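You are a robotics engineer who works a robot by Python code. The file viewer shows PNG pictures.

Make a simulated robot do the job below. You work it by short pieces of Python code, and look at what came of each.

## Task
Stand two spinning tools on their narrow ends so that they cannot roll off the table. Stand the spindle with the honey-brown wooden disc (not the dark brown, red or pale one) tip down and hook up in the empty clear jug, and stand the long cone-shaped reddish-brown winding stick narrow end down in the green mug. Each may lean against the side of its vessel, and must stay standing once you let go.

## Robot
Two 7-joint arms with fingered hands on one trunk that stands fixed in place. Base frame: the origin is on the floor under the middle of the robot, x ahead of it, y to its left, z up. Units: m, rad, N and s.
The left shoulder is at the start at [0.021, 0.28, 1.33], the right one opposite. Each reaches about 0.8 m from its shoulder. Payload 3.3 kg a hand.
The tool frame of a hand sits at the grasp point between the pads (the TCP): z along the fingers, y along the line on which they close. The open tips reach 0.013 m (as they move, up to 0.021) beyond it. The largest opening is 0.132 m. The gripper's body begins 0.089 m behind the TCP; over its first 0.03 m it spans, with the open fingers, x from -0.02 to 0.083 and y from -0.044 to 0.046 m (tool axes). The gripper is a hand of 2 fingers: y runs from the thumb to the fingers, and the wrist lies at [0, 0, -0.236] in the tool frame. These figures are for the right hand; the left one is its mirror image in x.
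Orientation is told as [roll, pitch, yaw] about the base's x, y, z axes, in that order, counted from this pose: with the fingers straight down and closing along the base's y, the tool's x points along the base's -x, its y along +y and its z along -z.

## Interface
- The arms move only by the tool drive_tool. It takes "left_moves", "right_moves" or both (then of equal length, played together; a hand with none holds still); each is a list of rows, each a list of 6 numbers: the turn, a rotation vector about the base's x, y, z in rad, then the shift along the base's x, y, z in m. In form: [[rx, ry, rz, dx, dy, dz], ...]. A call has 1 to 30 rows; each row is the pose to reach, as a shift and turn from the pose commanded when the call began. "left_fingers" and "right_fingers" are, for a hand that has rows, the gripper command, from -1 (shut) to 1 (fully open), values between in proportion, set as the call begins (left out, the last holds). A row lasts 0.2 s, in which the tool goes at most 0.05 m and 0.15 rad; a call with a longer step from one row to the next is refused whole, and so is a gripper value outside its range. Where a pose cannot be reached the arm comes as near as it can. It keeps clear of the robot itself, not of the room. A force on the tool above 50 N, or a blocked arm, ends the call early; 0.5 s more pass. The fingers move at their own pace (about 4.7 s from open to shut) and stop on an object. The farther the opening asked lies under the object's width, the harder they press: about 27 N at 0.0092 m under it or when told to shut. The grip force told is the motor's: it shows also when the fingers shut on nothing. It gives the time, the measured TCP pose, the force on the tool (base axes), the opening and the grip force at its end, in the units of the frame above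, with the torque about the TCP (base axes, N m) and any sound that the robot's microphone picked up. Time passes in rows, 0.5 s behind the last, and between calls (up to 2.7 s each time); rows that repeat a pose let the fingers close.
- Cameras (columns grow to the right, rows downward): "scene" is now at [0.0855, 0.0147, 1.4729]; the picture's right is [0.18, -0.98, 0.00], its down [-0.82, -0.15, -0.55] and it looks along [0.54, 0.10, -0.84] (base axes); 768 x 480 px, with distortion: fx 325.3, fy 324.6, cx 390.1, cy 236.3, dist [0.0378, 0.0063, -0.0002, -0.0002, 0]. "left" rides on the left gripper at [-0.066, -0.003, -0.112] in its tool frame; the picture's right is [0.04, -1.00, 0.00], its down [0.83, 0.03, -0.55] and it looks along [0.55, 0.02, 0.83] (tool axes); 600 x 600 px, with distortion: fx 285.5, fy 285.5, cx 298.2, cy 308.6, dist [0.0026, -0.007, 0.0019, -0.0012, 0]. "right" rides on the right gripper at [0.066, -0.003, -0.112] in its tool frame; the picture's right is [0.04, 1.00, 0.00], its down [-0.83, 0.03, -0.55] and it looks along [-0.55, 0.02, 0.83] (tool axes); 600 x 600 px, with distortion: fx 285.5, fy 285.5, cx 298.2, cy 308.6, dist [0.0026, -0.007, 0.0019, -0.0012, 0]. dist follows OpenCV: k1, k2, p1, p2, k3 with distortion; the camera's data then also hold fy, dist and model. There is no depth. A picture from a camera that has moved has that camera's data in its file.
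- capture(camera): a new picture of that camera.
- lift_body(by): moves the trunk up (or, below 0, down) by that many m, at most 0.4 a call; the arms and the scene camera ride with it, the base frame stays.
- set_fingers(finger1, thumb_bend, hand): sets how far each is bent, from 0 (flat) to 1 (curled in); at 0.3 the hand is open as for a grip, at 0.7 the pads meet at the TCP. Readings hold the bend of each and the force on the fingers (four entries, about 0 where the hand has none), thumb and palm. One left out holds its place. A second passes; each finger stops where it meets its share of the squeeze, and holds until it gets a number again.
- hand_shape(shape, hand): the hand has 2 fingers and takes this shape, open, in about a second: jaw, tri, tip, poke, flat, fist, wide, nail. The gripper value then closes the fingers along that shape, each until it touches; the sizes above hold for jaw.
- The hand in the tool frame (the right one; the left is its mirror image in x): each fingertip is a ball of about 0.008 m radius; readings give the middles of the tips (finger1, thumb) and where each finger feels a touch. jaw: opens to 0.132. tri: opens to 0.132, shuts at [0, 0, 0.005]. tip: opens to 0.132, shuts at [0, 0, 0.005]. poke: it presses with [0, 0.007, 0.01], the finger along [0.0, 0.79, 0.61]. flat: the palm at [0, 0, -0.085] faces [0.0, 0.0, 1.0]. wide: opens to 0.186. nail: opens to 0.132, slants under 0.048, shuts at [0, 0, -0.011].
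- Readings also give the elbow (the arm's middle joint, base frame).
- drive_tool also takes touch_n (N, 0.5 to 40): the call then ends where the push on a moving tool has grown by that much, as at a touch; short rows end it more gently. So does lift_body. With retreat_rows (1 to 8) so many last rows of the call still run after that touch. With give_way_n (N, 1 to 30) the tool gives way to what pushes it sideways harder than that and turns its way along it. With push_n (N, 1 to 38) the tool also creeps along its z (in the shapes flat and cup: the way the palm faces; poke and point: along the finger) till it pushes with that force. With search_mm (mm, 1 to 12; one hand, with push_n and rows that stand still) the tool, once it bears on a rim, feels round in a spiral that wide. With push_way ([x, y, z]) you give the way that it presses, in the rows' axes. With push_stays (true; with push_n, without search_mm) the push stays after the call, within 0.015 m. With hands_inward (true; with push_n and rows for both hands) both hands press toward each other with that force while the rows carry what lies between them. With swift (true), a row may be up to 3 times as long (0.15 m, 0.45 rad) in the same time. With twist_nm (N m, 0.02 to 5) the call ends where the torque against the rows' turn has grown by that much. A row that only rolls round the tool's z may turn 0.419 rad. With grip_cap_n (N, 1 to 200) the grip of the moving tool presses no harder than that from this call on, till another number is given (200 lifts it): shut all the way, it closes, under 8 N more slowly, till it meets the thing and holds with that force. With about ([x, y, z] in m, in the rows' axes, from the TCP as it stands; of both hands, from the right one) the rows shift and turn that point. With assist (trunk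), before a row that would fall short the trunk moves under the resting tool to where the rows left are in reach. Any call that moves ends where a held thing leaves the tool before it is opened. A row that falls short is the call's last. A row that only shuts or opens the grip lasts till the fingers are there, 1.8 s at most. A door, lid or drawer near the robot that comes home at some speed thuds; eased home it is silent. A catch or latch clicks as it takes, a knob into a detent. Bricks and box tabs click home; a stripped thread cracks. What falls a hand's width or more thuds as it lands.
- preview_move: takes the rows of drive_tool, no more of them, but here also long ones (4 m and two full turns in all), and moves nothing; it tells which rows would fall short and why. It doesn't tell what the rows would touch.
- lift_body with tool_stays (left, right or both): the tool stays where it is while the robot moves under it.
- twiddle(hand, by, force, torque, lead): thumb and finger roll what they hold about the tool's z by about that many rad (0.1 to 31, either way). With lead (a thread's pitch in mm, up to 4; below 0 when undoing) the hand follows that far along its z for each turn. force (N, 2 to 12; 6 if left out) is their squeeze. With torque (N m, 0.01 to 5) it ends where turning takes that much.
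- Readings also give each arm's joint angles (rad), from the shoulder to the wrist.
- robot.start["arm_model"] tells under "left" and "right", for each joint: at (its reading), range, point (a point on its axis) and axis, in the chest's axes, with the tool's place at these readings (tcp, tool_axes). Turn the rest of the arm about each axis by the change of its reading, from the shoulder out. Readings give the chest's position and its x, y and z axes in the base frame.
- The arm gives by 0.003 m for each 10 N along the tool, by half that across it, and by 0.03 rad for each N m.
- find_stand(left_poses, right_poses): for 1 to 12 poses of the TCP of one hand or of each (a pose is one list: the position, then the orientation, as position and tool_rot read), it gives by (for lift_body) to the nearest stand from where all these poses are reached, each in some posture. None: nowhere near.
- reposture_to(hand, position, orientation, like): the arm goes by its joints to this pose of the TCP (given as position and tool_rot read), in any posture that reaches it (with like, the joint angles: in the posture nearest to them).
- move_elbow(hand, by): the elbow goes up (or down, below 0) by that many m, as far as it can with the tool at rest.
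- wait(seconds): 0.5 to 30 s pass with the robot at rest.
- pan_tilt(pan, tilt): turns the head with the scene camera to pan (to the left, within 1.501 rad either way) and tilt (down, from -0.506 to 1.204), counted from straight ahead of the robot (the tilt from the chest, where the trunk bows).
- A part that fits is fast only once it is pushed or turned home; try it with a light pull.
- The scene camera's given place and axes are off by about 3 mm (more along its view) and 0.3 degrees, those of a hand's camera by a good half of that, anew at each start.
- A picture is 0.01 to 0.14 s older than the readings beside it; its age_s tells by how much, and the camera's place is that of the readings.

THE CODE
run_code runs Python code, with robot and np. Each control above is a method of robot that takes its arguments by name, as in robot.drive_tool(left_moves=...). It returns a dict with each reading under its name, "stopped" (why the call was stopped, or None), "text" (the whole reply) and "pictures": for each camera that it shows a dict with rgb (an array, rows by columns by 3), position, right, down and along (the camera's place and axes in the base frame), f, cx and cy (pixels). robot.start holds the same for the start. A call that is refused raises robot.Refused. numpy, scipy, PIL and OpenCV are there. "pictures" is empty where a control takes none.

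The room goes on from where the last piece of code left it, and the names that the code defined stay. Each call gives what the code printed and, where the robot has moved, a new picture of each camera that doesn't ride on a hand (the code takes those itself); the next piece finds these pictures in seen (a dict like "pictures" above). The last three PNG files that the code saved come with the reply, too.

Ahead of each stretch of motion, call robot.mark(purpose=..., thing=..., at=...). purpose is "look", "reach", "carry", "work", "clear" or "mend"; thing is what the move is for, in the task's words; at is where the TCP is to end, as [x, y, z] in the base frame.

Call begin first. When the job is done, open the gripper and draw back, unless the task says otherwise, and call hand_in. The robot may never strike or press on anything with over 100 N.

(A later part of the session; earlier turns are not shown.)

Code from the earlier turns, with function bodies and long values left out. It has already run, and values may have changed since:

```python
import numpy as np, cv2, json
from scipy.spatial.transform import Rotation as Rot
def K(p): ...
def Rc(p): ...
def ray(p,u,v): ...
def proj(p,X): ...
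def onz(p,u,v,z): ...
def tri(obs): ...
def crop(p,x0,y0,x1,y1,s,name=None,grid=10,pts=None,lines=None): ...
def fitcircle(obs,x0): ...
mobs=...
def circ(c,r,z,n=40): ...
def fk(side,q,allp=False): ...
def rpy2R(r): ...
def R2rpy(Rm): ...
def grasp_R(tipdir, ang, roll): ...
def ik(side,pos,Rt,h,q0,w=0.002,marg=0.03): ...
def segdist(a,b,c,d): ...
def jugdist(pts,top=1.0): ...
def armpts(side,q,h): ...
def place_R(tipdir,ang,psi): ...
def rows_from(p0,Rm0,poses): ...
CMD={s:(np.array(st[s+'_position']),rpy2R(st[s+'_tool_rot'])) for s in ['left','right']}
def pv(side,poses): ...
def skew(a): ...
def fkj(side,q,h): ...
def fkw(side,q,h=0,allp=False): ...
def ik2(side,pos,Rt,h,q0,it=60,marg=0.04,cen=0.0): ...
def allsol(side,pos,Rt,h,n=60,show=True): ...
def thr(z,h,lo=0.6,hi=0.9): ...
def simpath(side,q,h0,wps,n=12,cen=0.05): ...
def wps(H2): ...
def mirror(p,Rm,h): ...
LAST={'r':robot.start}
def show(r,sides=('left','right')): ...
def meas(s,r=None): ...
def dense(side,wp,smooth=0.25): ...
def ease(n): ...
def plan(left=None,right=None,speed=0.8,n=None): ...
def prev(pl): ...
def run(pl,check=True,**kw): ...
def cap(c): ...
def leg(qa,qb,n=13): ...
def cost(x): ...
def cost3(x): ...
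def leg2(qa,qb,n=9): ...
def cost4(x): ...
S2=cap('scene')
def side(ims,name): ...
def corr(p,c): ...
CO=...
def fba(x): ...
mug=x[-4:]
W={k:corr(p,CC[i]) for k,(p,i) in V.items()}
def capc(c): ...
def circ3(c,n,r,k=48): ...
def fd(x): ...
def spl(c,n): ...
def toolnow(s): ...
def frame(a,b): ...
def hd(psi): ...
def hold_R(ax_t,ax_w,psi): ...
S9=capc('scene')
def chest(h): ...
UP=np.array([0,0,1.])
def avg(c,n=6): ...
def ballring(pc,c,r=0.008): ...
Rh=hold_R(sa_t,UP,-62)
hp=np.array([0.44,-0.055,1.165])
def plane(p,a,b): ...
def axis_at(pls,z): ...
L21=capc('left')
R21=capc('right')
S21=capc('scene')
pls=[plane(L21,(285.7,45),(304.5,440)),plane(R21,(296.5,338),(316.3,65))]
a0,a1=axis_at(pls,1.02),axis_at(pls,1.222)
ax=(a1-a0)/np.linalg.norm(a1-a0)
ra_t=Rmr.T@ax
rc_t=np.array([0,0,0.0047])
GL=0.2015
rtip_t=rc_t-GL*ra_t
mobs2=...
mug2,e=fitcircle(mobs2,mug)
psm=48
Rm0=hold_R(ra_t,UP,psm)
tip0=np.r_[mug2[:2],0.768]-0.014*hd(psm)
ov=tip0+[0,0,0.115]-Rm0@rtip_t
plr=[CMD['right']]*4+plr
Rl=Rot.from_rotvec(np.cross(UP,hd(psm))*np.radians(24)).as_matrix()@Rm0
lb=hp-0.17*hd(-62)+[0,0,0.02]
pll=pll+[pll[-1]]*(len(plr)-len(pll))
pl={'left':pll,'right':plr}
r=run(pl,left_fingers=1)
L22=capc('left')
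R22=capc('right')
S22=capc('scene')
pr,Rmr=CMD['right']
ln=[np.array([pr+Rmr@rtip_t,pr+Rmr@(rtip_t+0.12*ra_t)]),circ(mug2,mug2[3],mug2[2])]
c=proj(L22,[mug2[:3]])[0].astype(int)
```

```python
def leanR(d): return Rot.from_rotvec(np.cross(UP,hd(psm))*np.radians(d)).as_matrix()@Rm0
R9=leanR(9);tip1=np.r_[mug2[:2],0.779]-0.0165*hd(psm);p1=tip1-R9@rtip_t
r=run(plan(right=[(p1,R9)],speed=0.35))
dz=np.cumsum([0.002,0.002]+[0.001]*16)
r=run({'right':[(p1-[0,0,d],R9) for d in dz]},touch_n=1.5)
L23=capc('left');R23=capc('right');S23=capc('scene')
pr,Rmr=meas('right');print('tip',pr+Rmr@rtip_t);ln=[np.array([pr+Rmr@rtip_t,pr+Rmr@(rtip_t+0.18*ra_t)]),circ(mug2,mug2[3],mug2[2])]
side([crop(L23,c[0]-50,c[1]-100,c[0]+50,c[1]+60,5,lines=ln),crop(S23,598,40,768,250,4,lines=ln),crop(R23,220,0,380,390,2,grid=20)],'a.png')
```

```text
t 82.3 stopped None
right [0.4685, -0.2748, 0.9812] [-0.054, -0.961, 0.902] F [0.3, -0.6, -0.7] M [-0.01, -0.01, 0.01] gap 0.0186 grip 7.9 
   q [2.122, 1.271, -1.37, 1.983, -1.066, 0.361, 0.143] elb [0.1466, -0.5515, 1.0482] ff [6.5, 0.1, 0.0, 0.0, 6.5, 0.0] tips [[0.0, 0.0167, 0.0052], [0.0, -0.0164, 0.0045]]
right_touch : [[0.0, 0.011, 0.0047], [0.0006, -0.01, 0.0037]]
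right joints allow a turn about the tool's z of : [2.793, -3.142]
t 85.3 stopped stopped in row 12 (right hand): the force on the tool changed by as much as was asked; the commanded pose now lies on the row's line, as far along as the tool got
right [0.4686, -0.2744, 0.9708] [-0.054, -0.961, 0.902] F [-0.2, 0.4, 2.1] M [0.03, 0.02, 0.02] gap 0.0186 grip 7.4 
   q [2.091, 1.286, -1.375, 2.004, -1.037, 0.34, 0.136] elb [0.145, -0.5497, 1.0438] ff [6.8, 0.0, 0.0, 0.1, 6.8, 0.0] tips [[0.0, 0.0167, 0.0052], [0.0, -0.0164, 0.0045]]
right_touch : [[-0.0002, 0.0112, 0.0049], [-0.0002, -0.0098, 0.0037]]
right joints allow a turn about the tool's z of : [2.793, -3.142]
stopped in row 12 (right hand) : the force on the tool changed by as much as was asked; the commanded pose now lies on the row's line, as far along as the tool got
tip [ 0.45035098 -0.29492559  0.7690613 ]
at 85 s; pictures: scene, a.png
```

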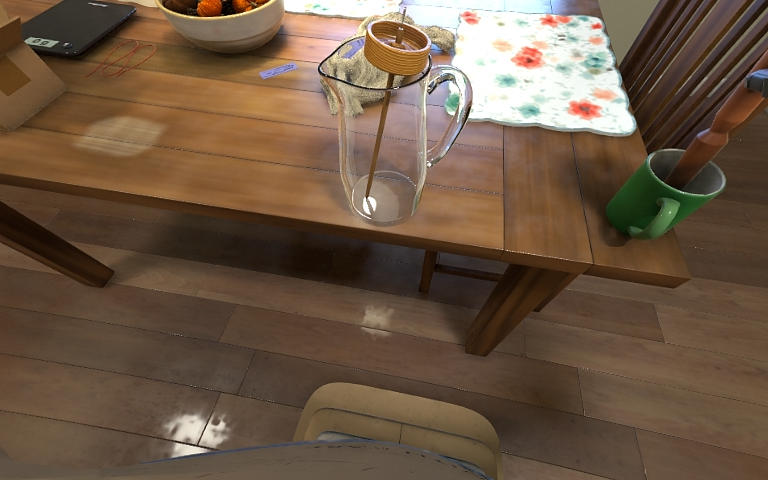

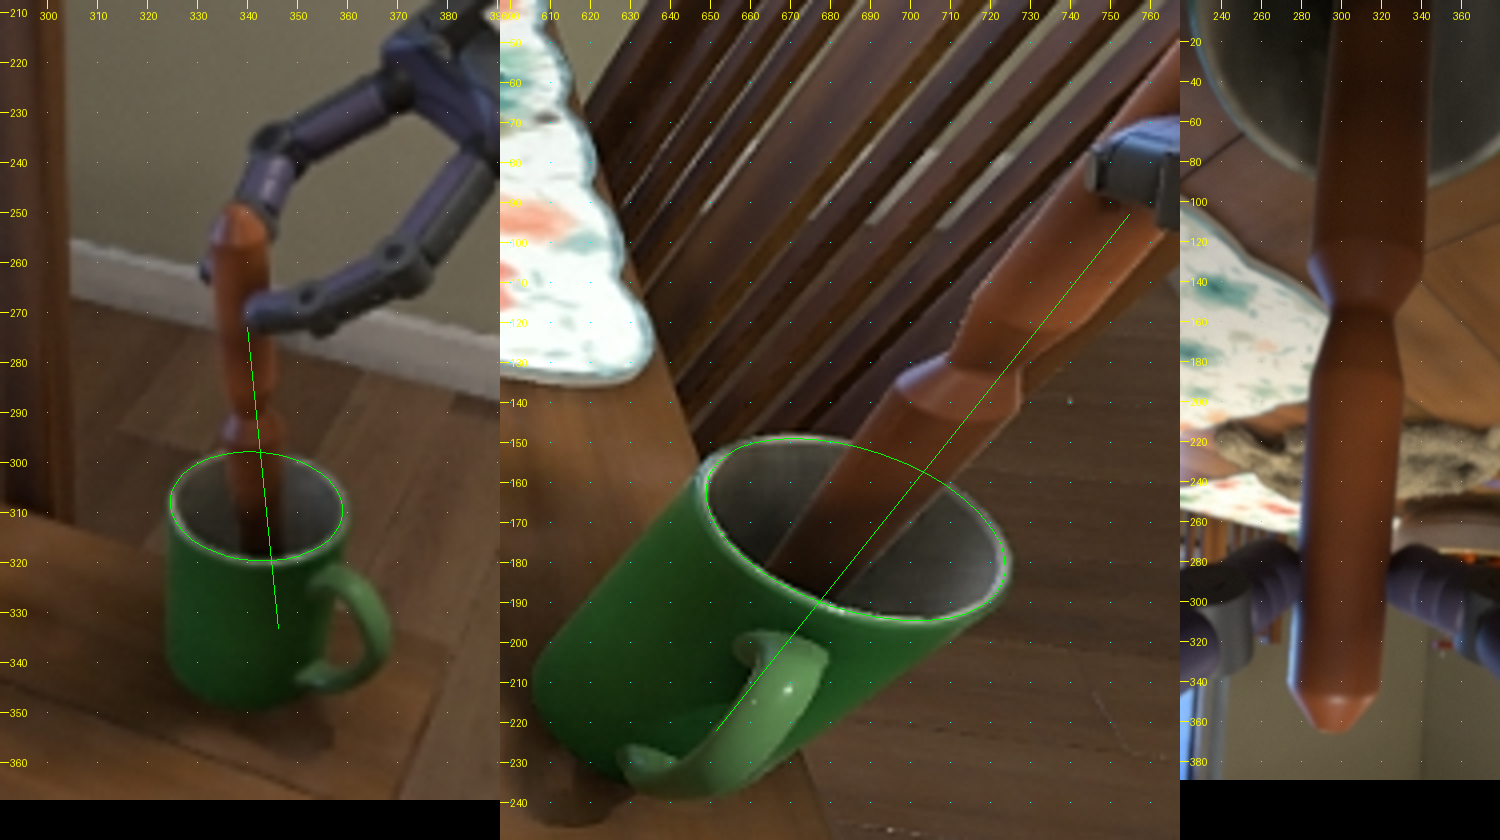

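```python
pls=[plane(L23,(338.3,256),(343,318)),plane(S23,(728.5,116.5),(676,180))]
a0,a1=axis_at(pls,0.77),axis_at(pls,0.969);print(a0,a1,a0[:2]-mug2[:2],np.degrees(np.arccos((a1-a0)[2]/np.linalg.norm(a1-a0))))
pl3=plane(R23,(296.5,338),(319,20))
for pa in (pls[0],pls[1]):print([ (axis_at([pa,pl3],z)[:2]-mug2[:2]).round(4) for z in (0.77,0.853,0.969)])
A=np.array([pls[0][0],pls[1][0],pl3[0]]);b=np.array([pls[0][1],pls[1][1],pl3[1]])
def ax3(z): return np.r_[np.linalg.lstsq(A[:,:2],b-A[:,2]*z,rcond=None)[0],z]
t0_,g0=ax3(0.77),ax3(0.969);print(t0_[:2]-mug2[:2],g0[:2]-mug2[:2],(pr+Rmr@rc_t)[:2]-mug2[:2])
h_=hd(psm);xt=(t0_[:2]-mug2[:2])@h_[:2];th0=np.arctan((g0-t0_)@h_/0.199);thr_=np.arctan((0.0355-0.0115-xt)/0.082);print(xt,np.degrees([th0,thr_]))
```

```text
[ 0.45106831 -0.28438156  0.77      ] [ 0.46878126 -0.2653958   0.969     ] [-0.01043189 -0.0045038 ] 7.433953128251582
[array([-0.0085, -0.009 ]), array([-0.0012, -0.0009]), array([0.0091, 0.0104])]
[array([-0.0069, -0.007 ]), array([0.0004, 0.001 ]), array([0.0105, 0.0122])]
[-0.00794365 -0.00748071] [0.0095406  0.01177866] [0.0096843  0.00833892]
-0.010874591069401794 [ 7.44704392 23.04004416]
at 85 s; pictures: none, as the robot has not moved
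```

```python
pc=np.r_[p1[:2],pr[2]];CMD['right']=(pc,R9)
gpt=pc+R9@rc_t;piv=gpt-0.2015*(g0-t0_)/np.linalg.norm(g0-t0_)
dth=np.radians(14.8);rows=[]
for f in ease(13):
    Q=Rot.from_rotvec(np.cross(UP,h_)*dth*f).as_matrix();rows.append((piv+Q@(pc-piv)+[0,0,0.0006*f],Q@R9))
print(rows[-1][0])
robot.mark(purpose='carry',thing='reddish-brown winding stick against the side of the green mug',at=rows[-1][0].tolist())
r=run({'right':rows},touch_n=4)
L24=capc('left');R24=capc('right');S24=capc('scene')
ln=[circ(mug2,mug2[3],mug2[2])]
side([crop(L24,c[0]-60,c[1]-100,c[0]+40,c[1]+60,5,lines=ln),crop(S24,598,40,768,250,4,lines=ln),crop(R24,220,0,380,390,2,grid=20)],'a.png')
```

```text
[ 0.50309051 -0.23368705  0.95899489]
t 88.3 stopped None
right [0.5026, -0.2365, 0.9583] [-0.03, -0.696, 0.89] F [-0.1, -0.1, 0.4] M [-0.02, 0.01, 0.0] gap 0.0186 grip 8.0 
   q [2.239, 0.902, -1.538, 1.717, -1.244, 0.361, 0.145] elb [0.2208, -0.4918, 1.1011] ff [6.8, 0.0, 0.0, 0.0, 6.9, 0.0] tips [[0.0, 0.0167, 0.0052], [0.0, -0.0164, 0.0045]]
right_touch : [[0.0004, 0.0114, 0.0044], [-0.0001, -0.0101, 0.004]]
right joints allow a turn about the tool's z of : [2.793, -3.316]
at 88 s; pictures: scene, a.png
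```

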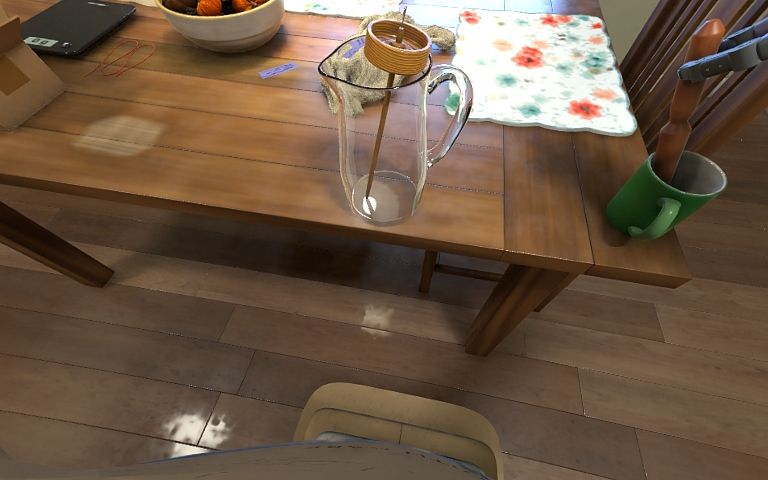

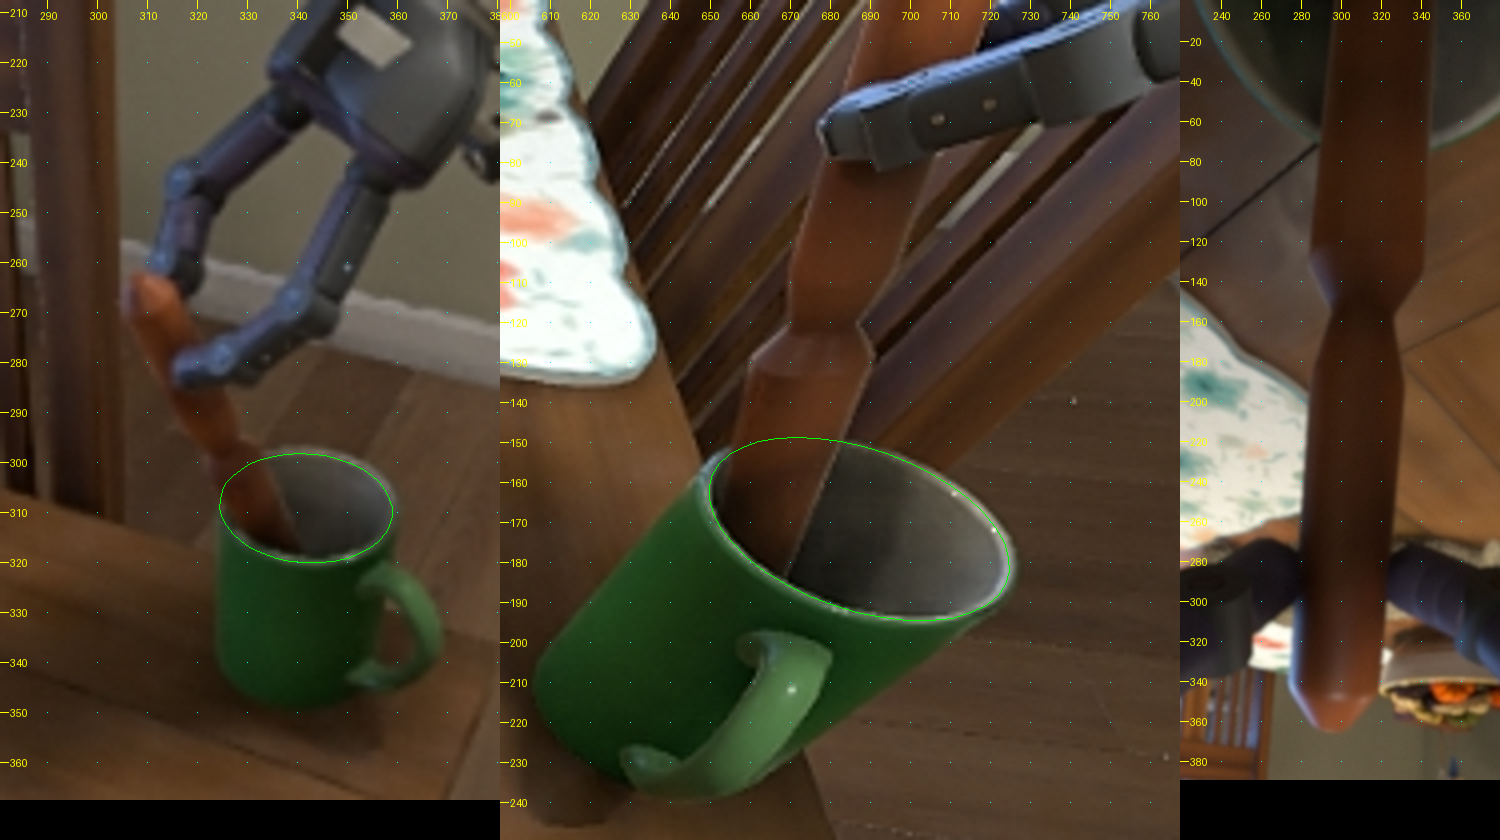

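```python
pe,Re=CMD['right'];end=pe-0.15*Re[:,2]+[0,0,0.02]
rows=[(pe,Re)]*5+plan(right=[(end,Re)],speed=0.35)['right'];print(len(rows))
robot.mark(purpose='clear',thing='reddish-brown winding stick',at=end.tolist())
r=run({'right':rows},right_fingers=1)
L25=capc('left');R25=capc('right');S25=capc('scene')
side([crop(L25,c[0]-70,c[1]-100,c[0]+40,c[1]+60,5,lines=ln),crop(S25,598,0,768,250,4,lines=ln)],'a.png')
side([crop(L25,0,0,600,600,1,grid=0),crop(R25,0,0,600,600,1,grid=0).rotate(180)],'b.png')
```

```text
17
t 93.6 stopped None
right [0.4375, -0.3062, 1.0937] [-0.03, -0.696, 0.89] F [0.4, 0.1, -0.8] M [0.02, -0.01, 0.01] gap 0.1316 grip 0.1 
   q [2.894, 0.84, -2.037, 1.438, -1.386, 0.85, -0.082] elb [0.1352, -0.4793, 1.1891] ff [0.0, 0.0, 0.0, 0.1, 0.0, 0.0] tips [[0.0002, 0.0739, 0.0052], [0.0008, -0.0739, 0.0053]]
right joints allow a turn about the tool's z of : [2.967, -2.967]
at 94 s; pictures: scene, a.png, b.png
```

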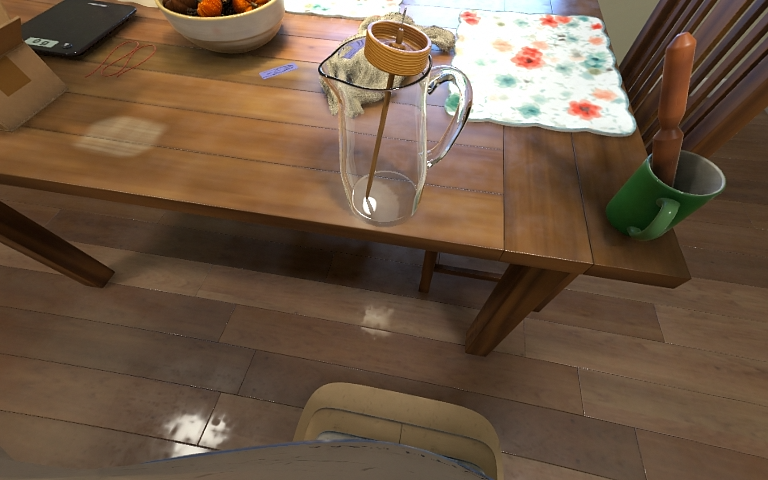

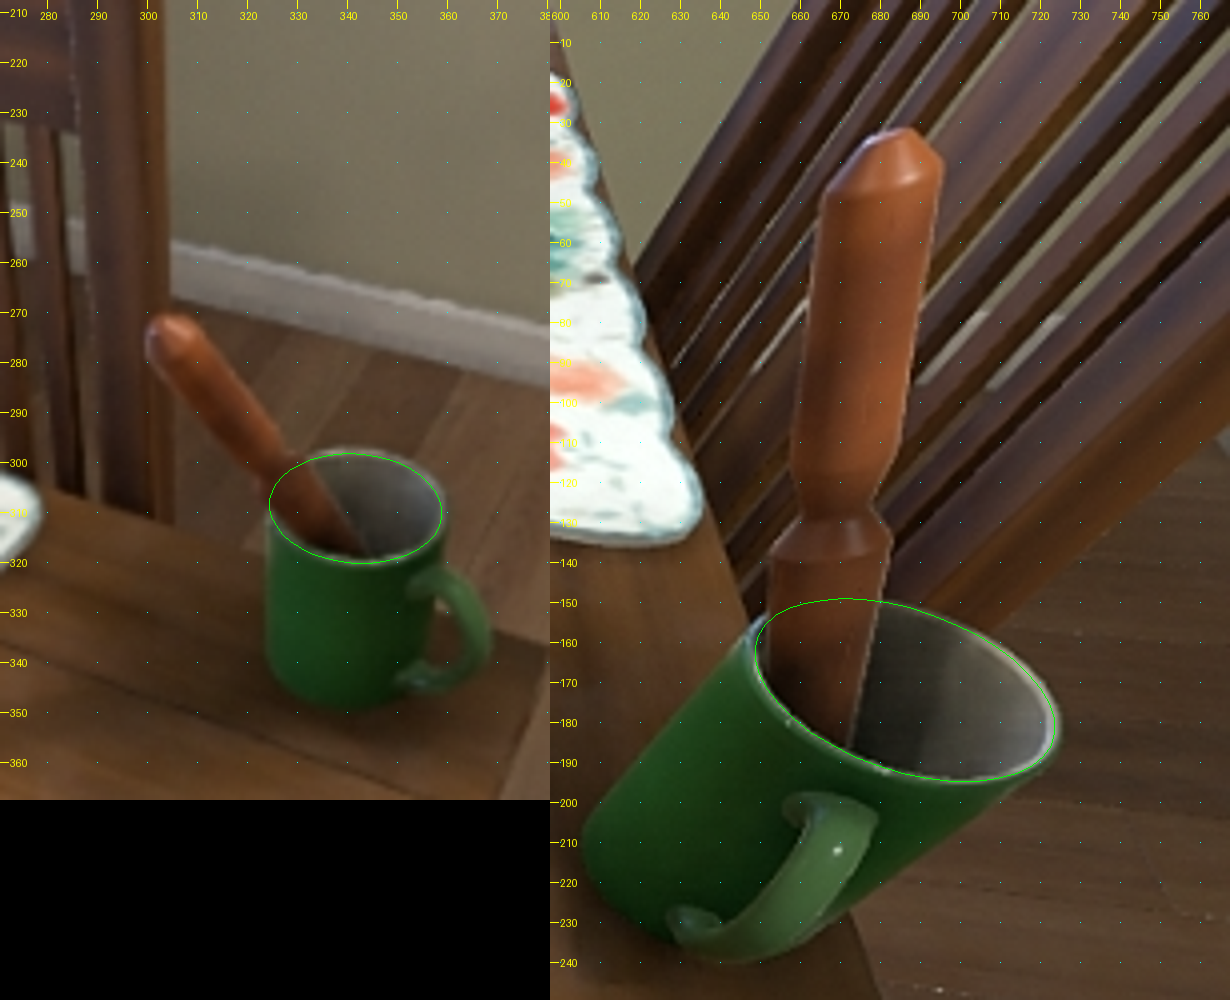

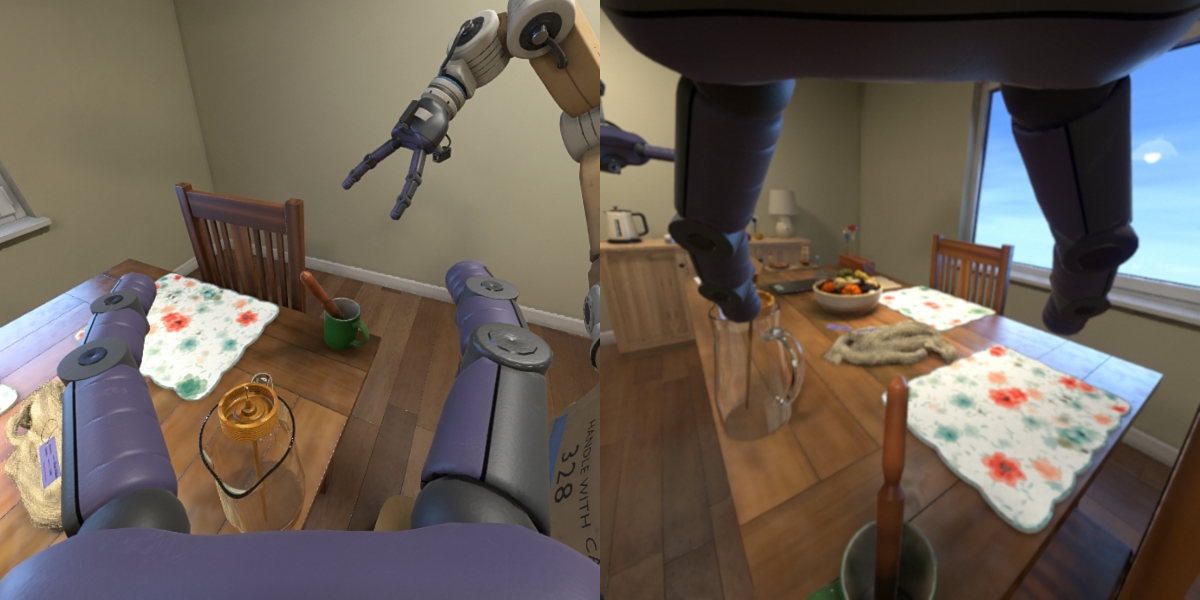

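```python
r=robot.wait(seconds=2.0)
L26=capc('left');S26=capc('scene')
top,e1=tri([(S26,684,34),(L26,303.5,272.5)]);nk,e2=tri([(S26,669.5,126),(L26,325,298)])
a=(top-nk)/np.linalg.norm(top-nk);print(top,nk,e1,e2,'lean',np.degrees(np.arccos(a[2])),'narrow end',nk-0.1425*a)
side([crop(S9,310,0,480,240,3,grid=20),crop(S26,310,0,480,240,3,grid=20),crop(S25,598,0,738,250,3,grid=20),crop(S26,598,0,738,250,3,grid=20)],'a.png')
side([crop(S2,0,0,768,300,1,grid=0),crop(S26,0,0,768,300,1,grid=0)],'b.png')
```

```text
[ 0.51522029 -0.20784299  0.97492414] [ 0.48726634 -0.24516581  0.89616284] [[0.4, -0.3], [-0.0, 0.2]] [[3.2, -1.7], [-0.2, 1.4]] lean 30.62765950820832 narrow end [ 0.4437458  -0.30327239  0.77354214]
at 96 s; pictures: scene, a.png, b.png
```

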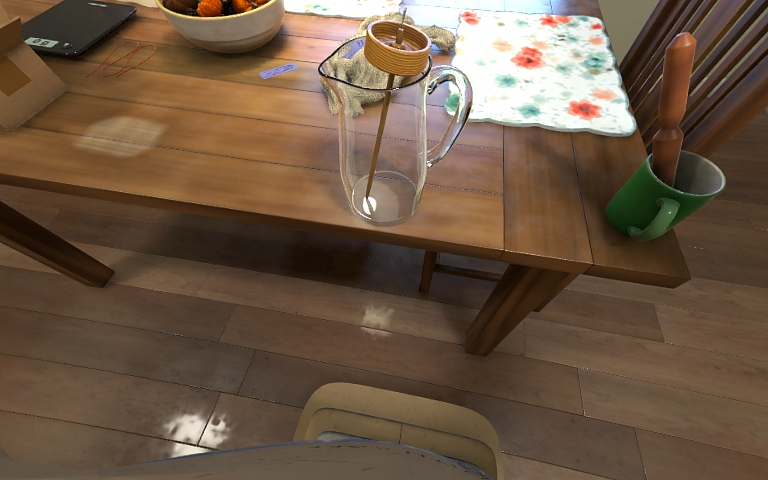

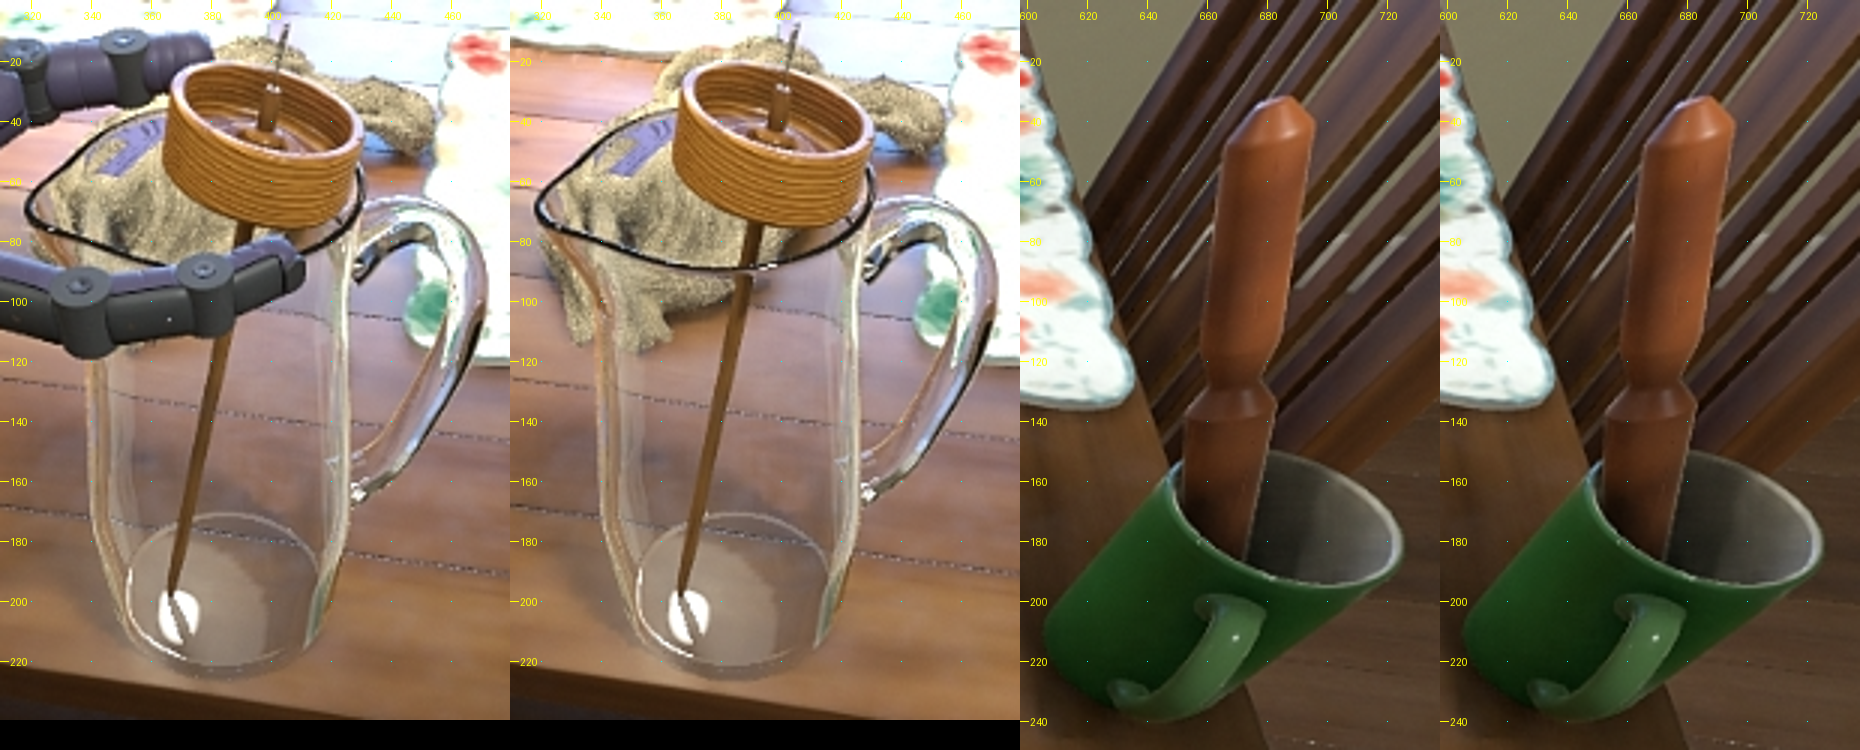

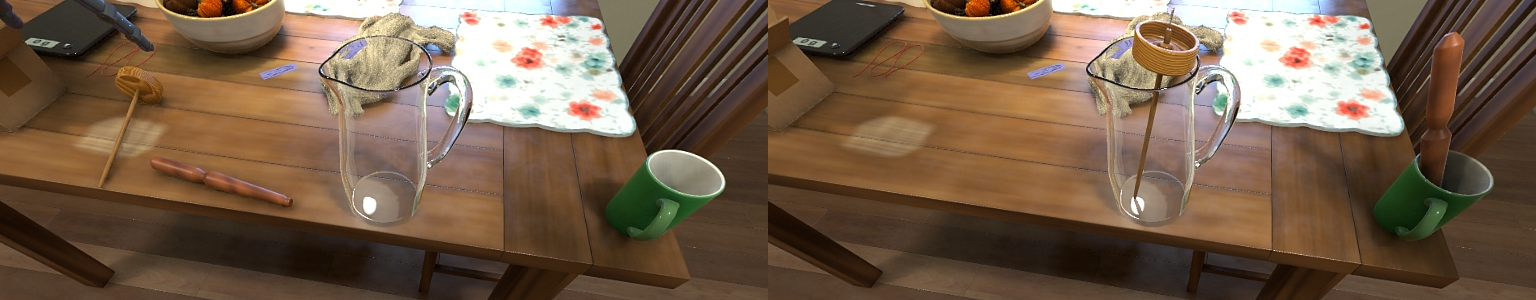

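Request:
hand_in()

```text
Handed in.
```

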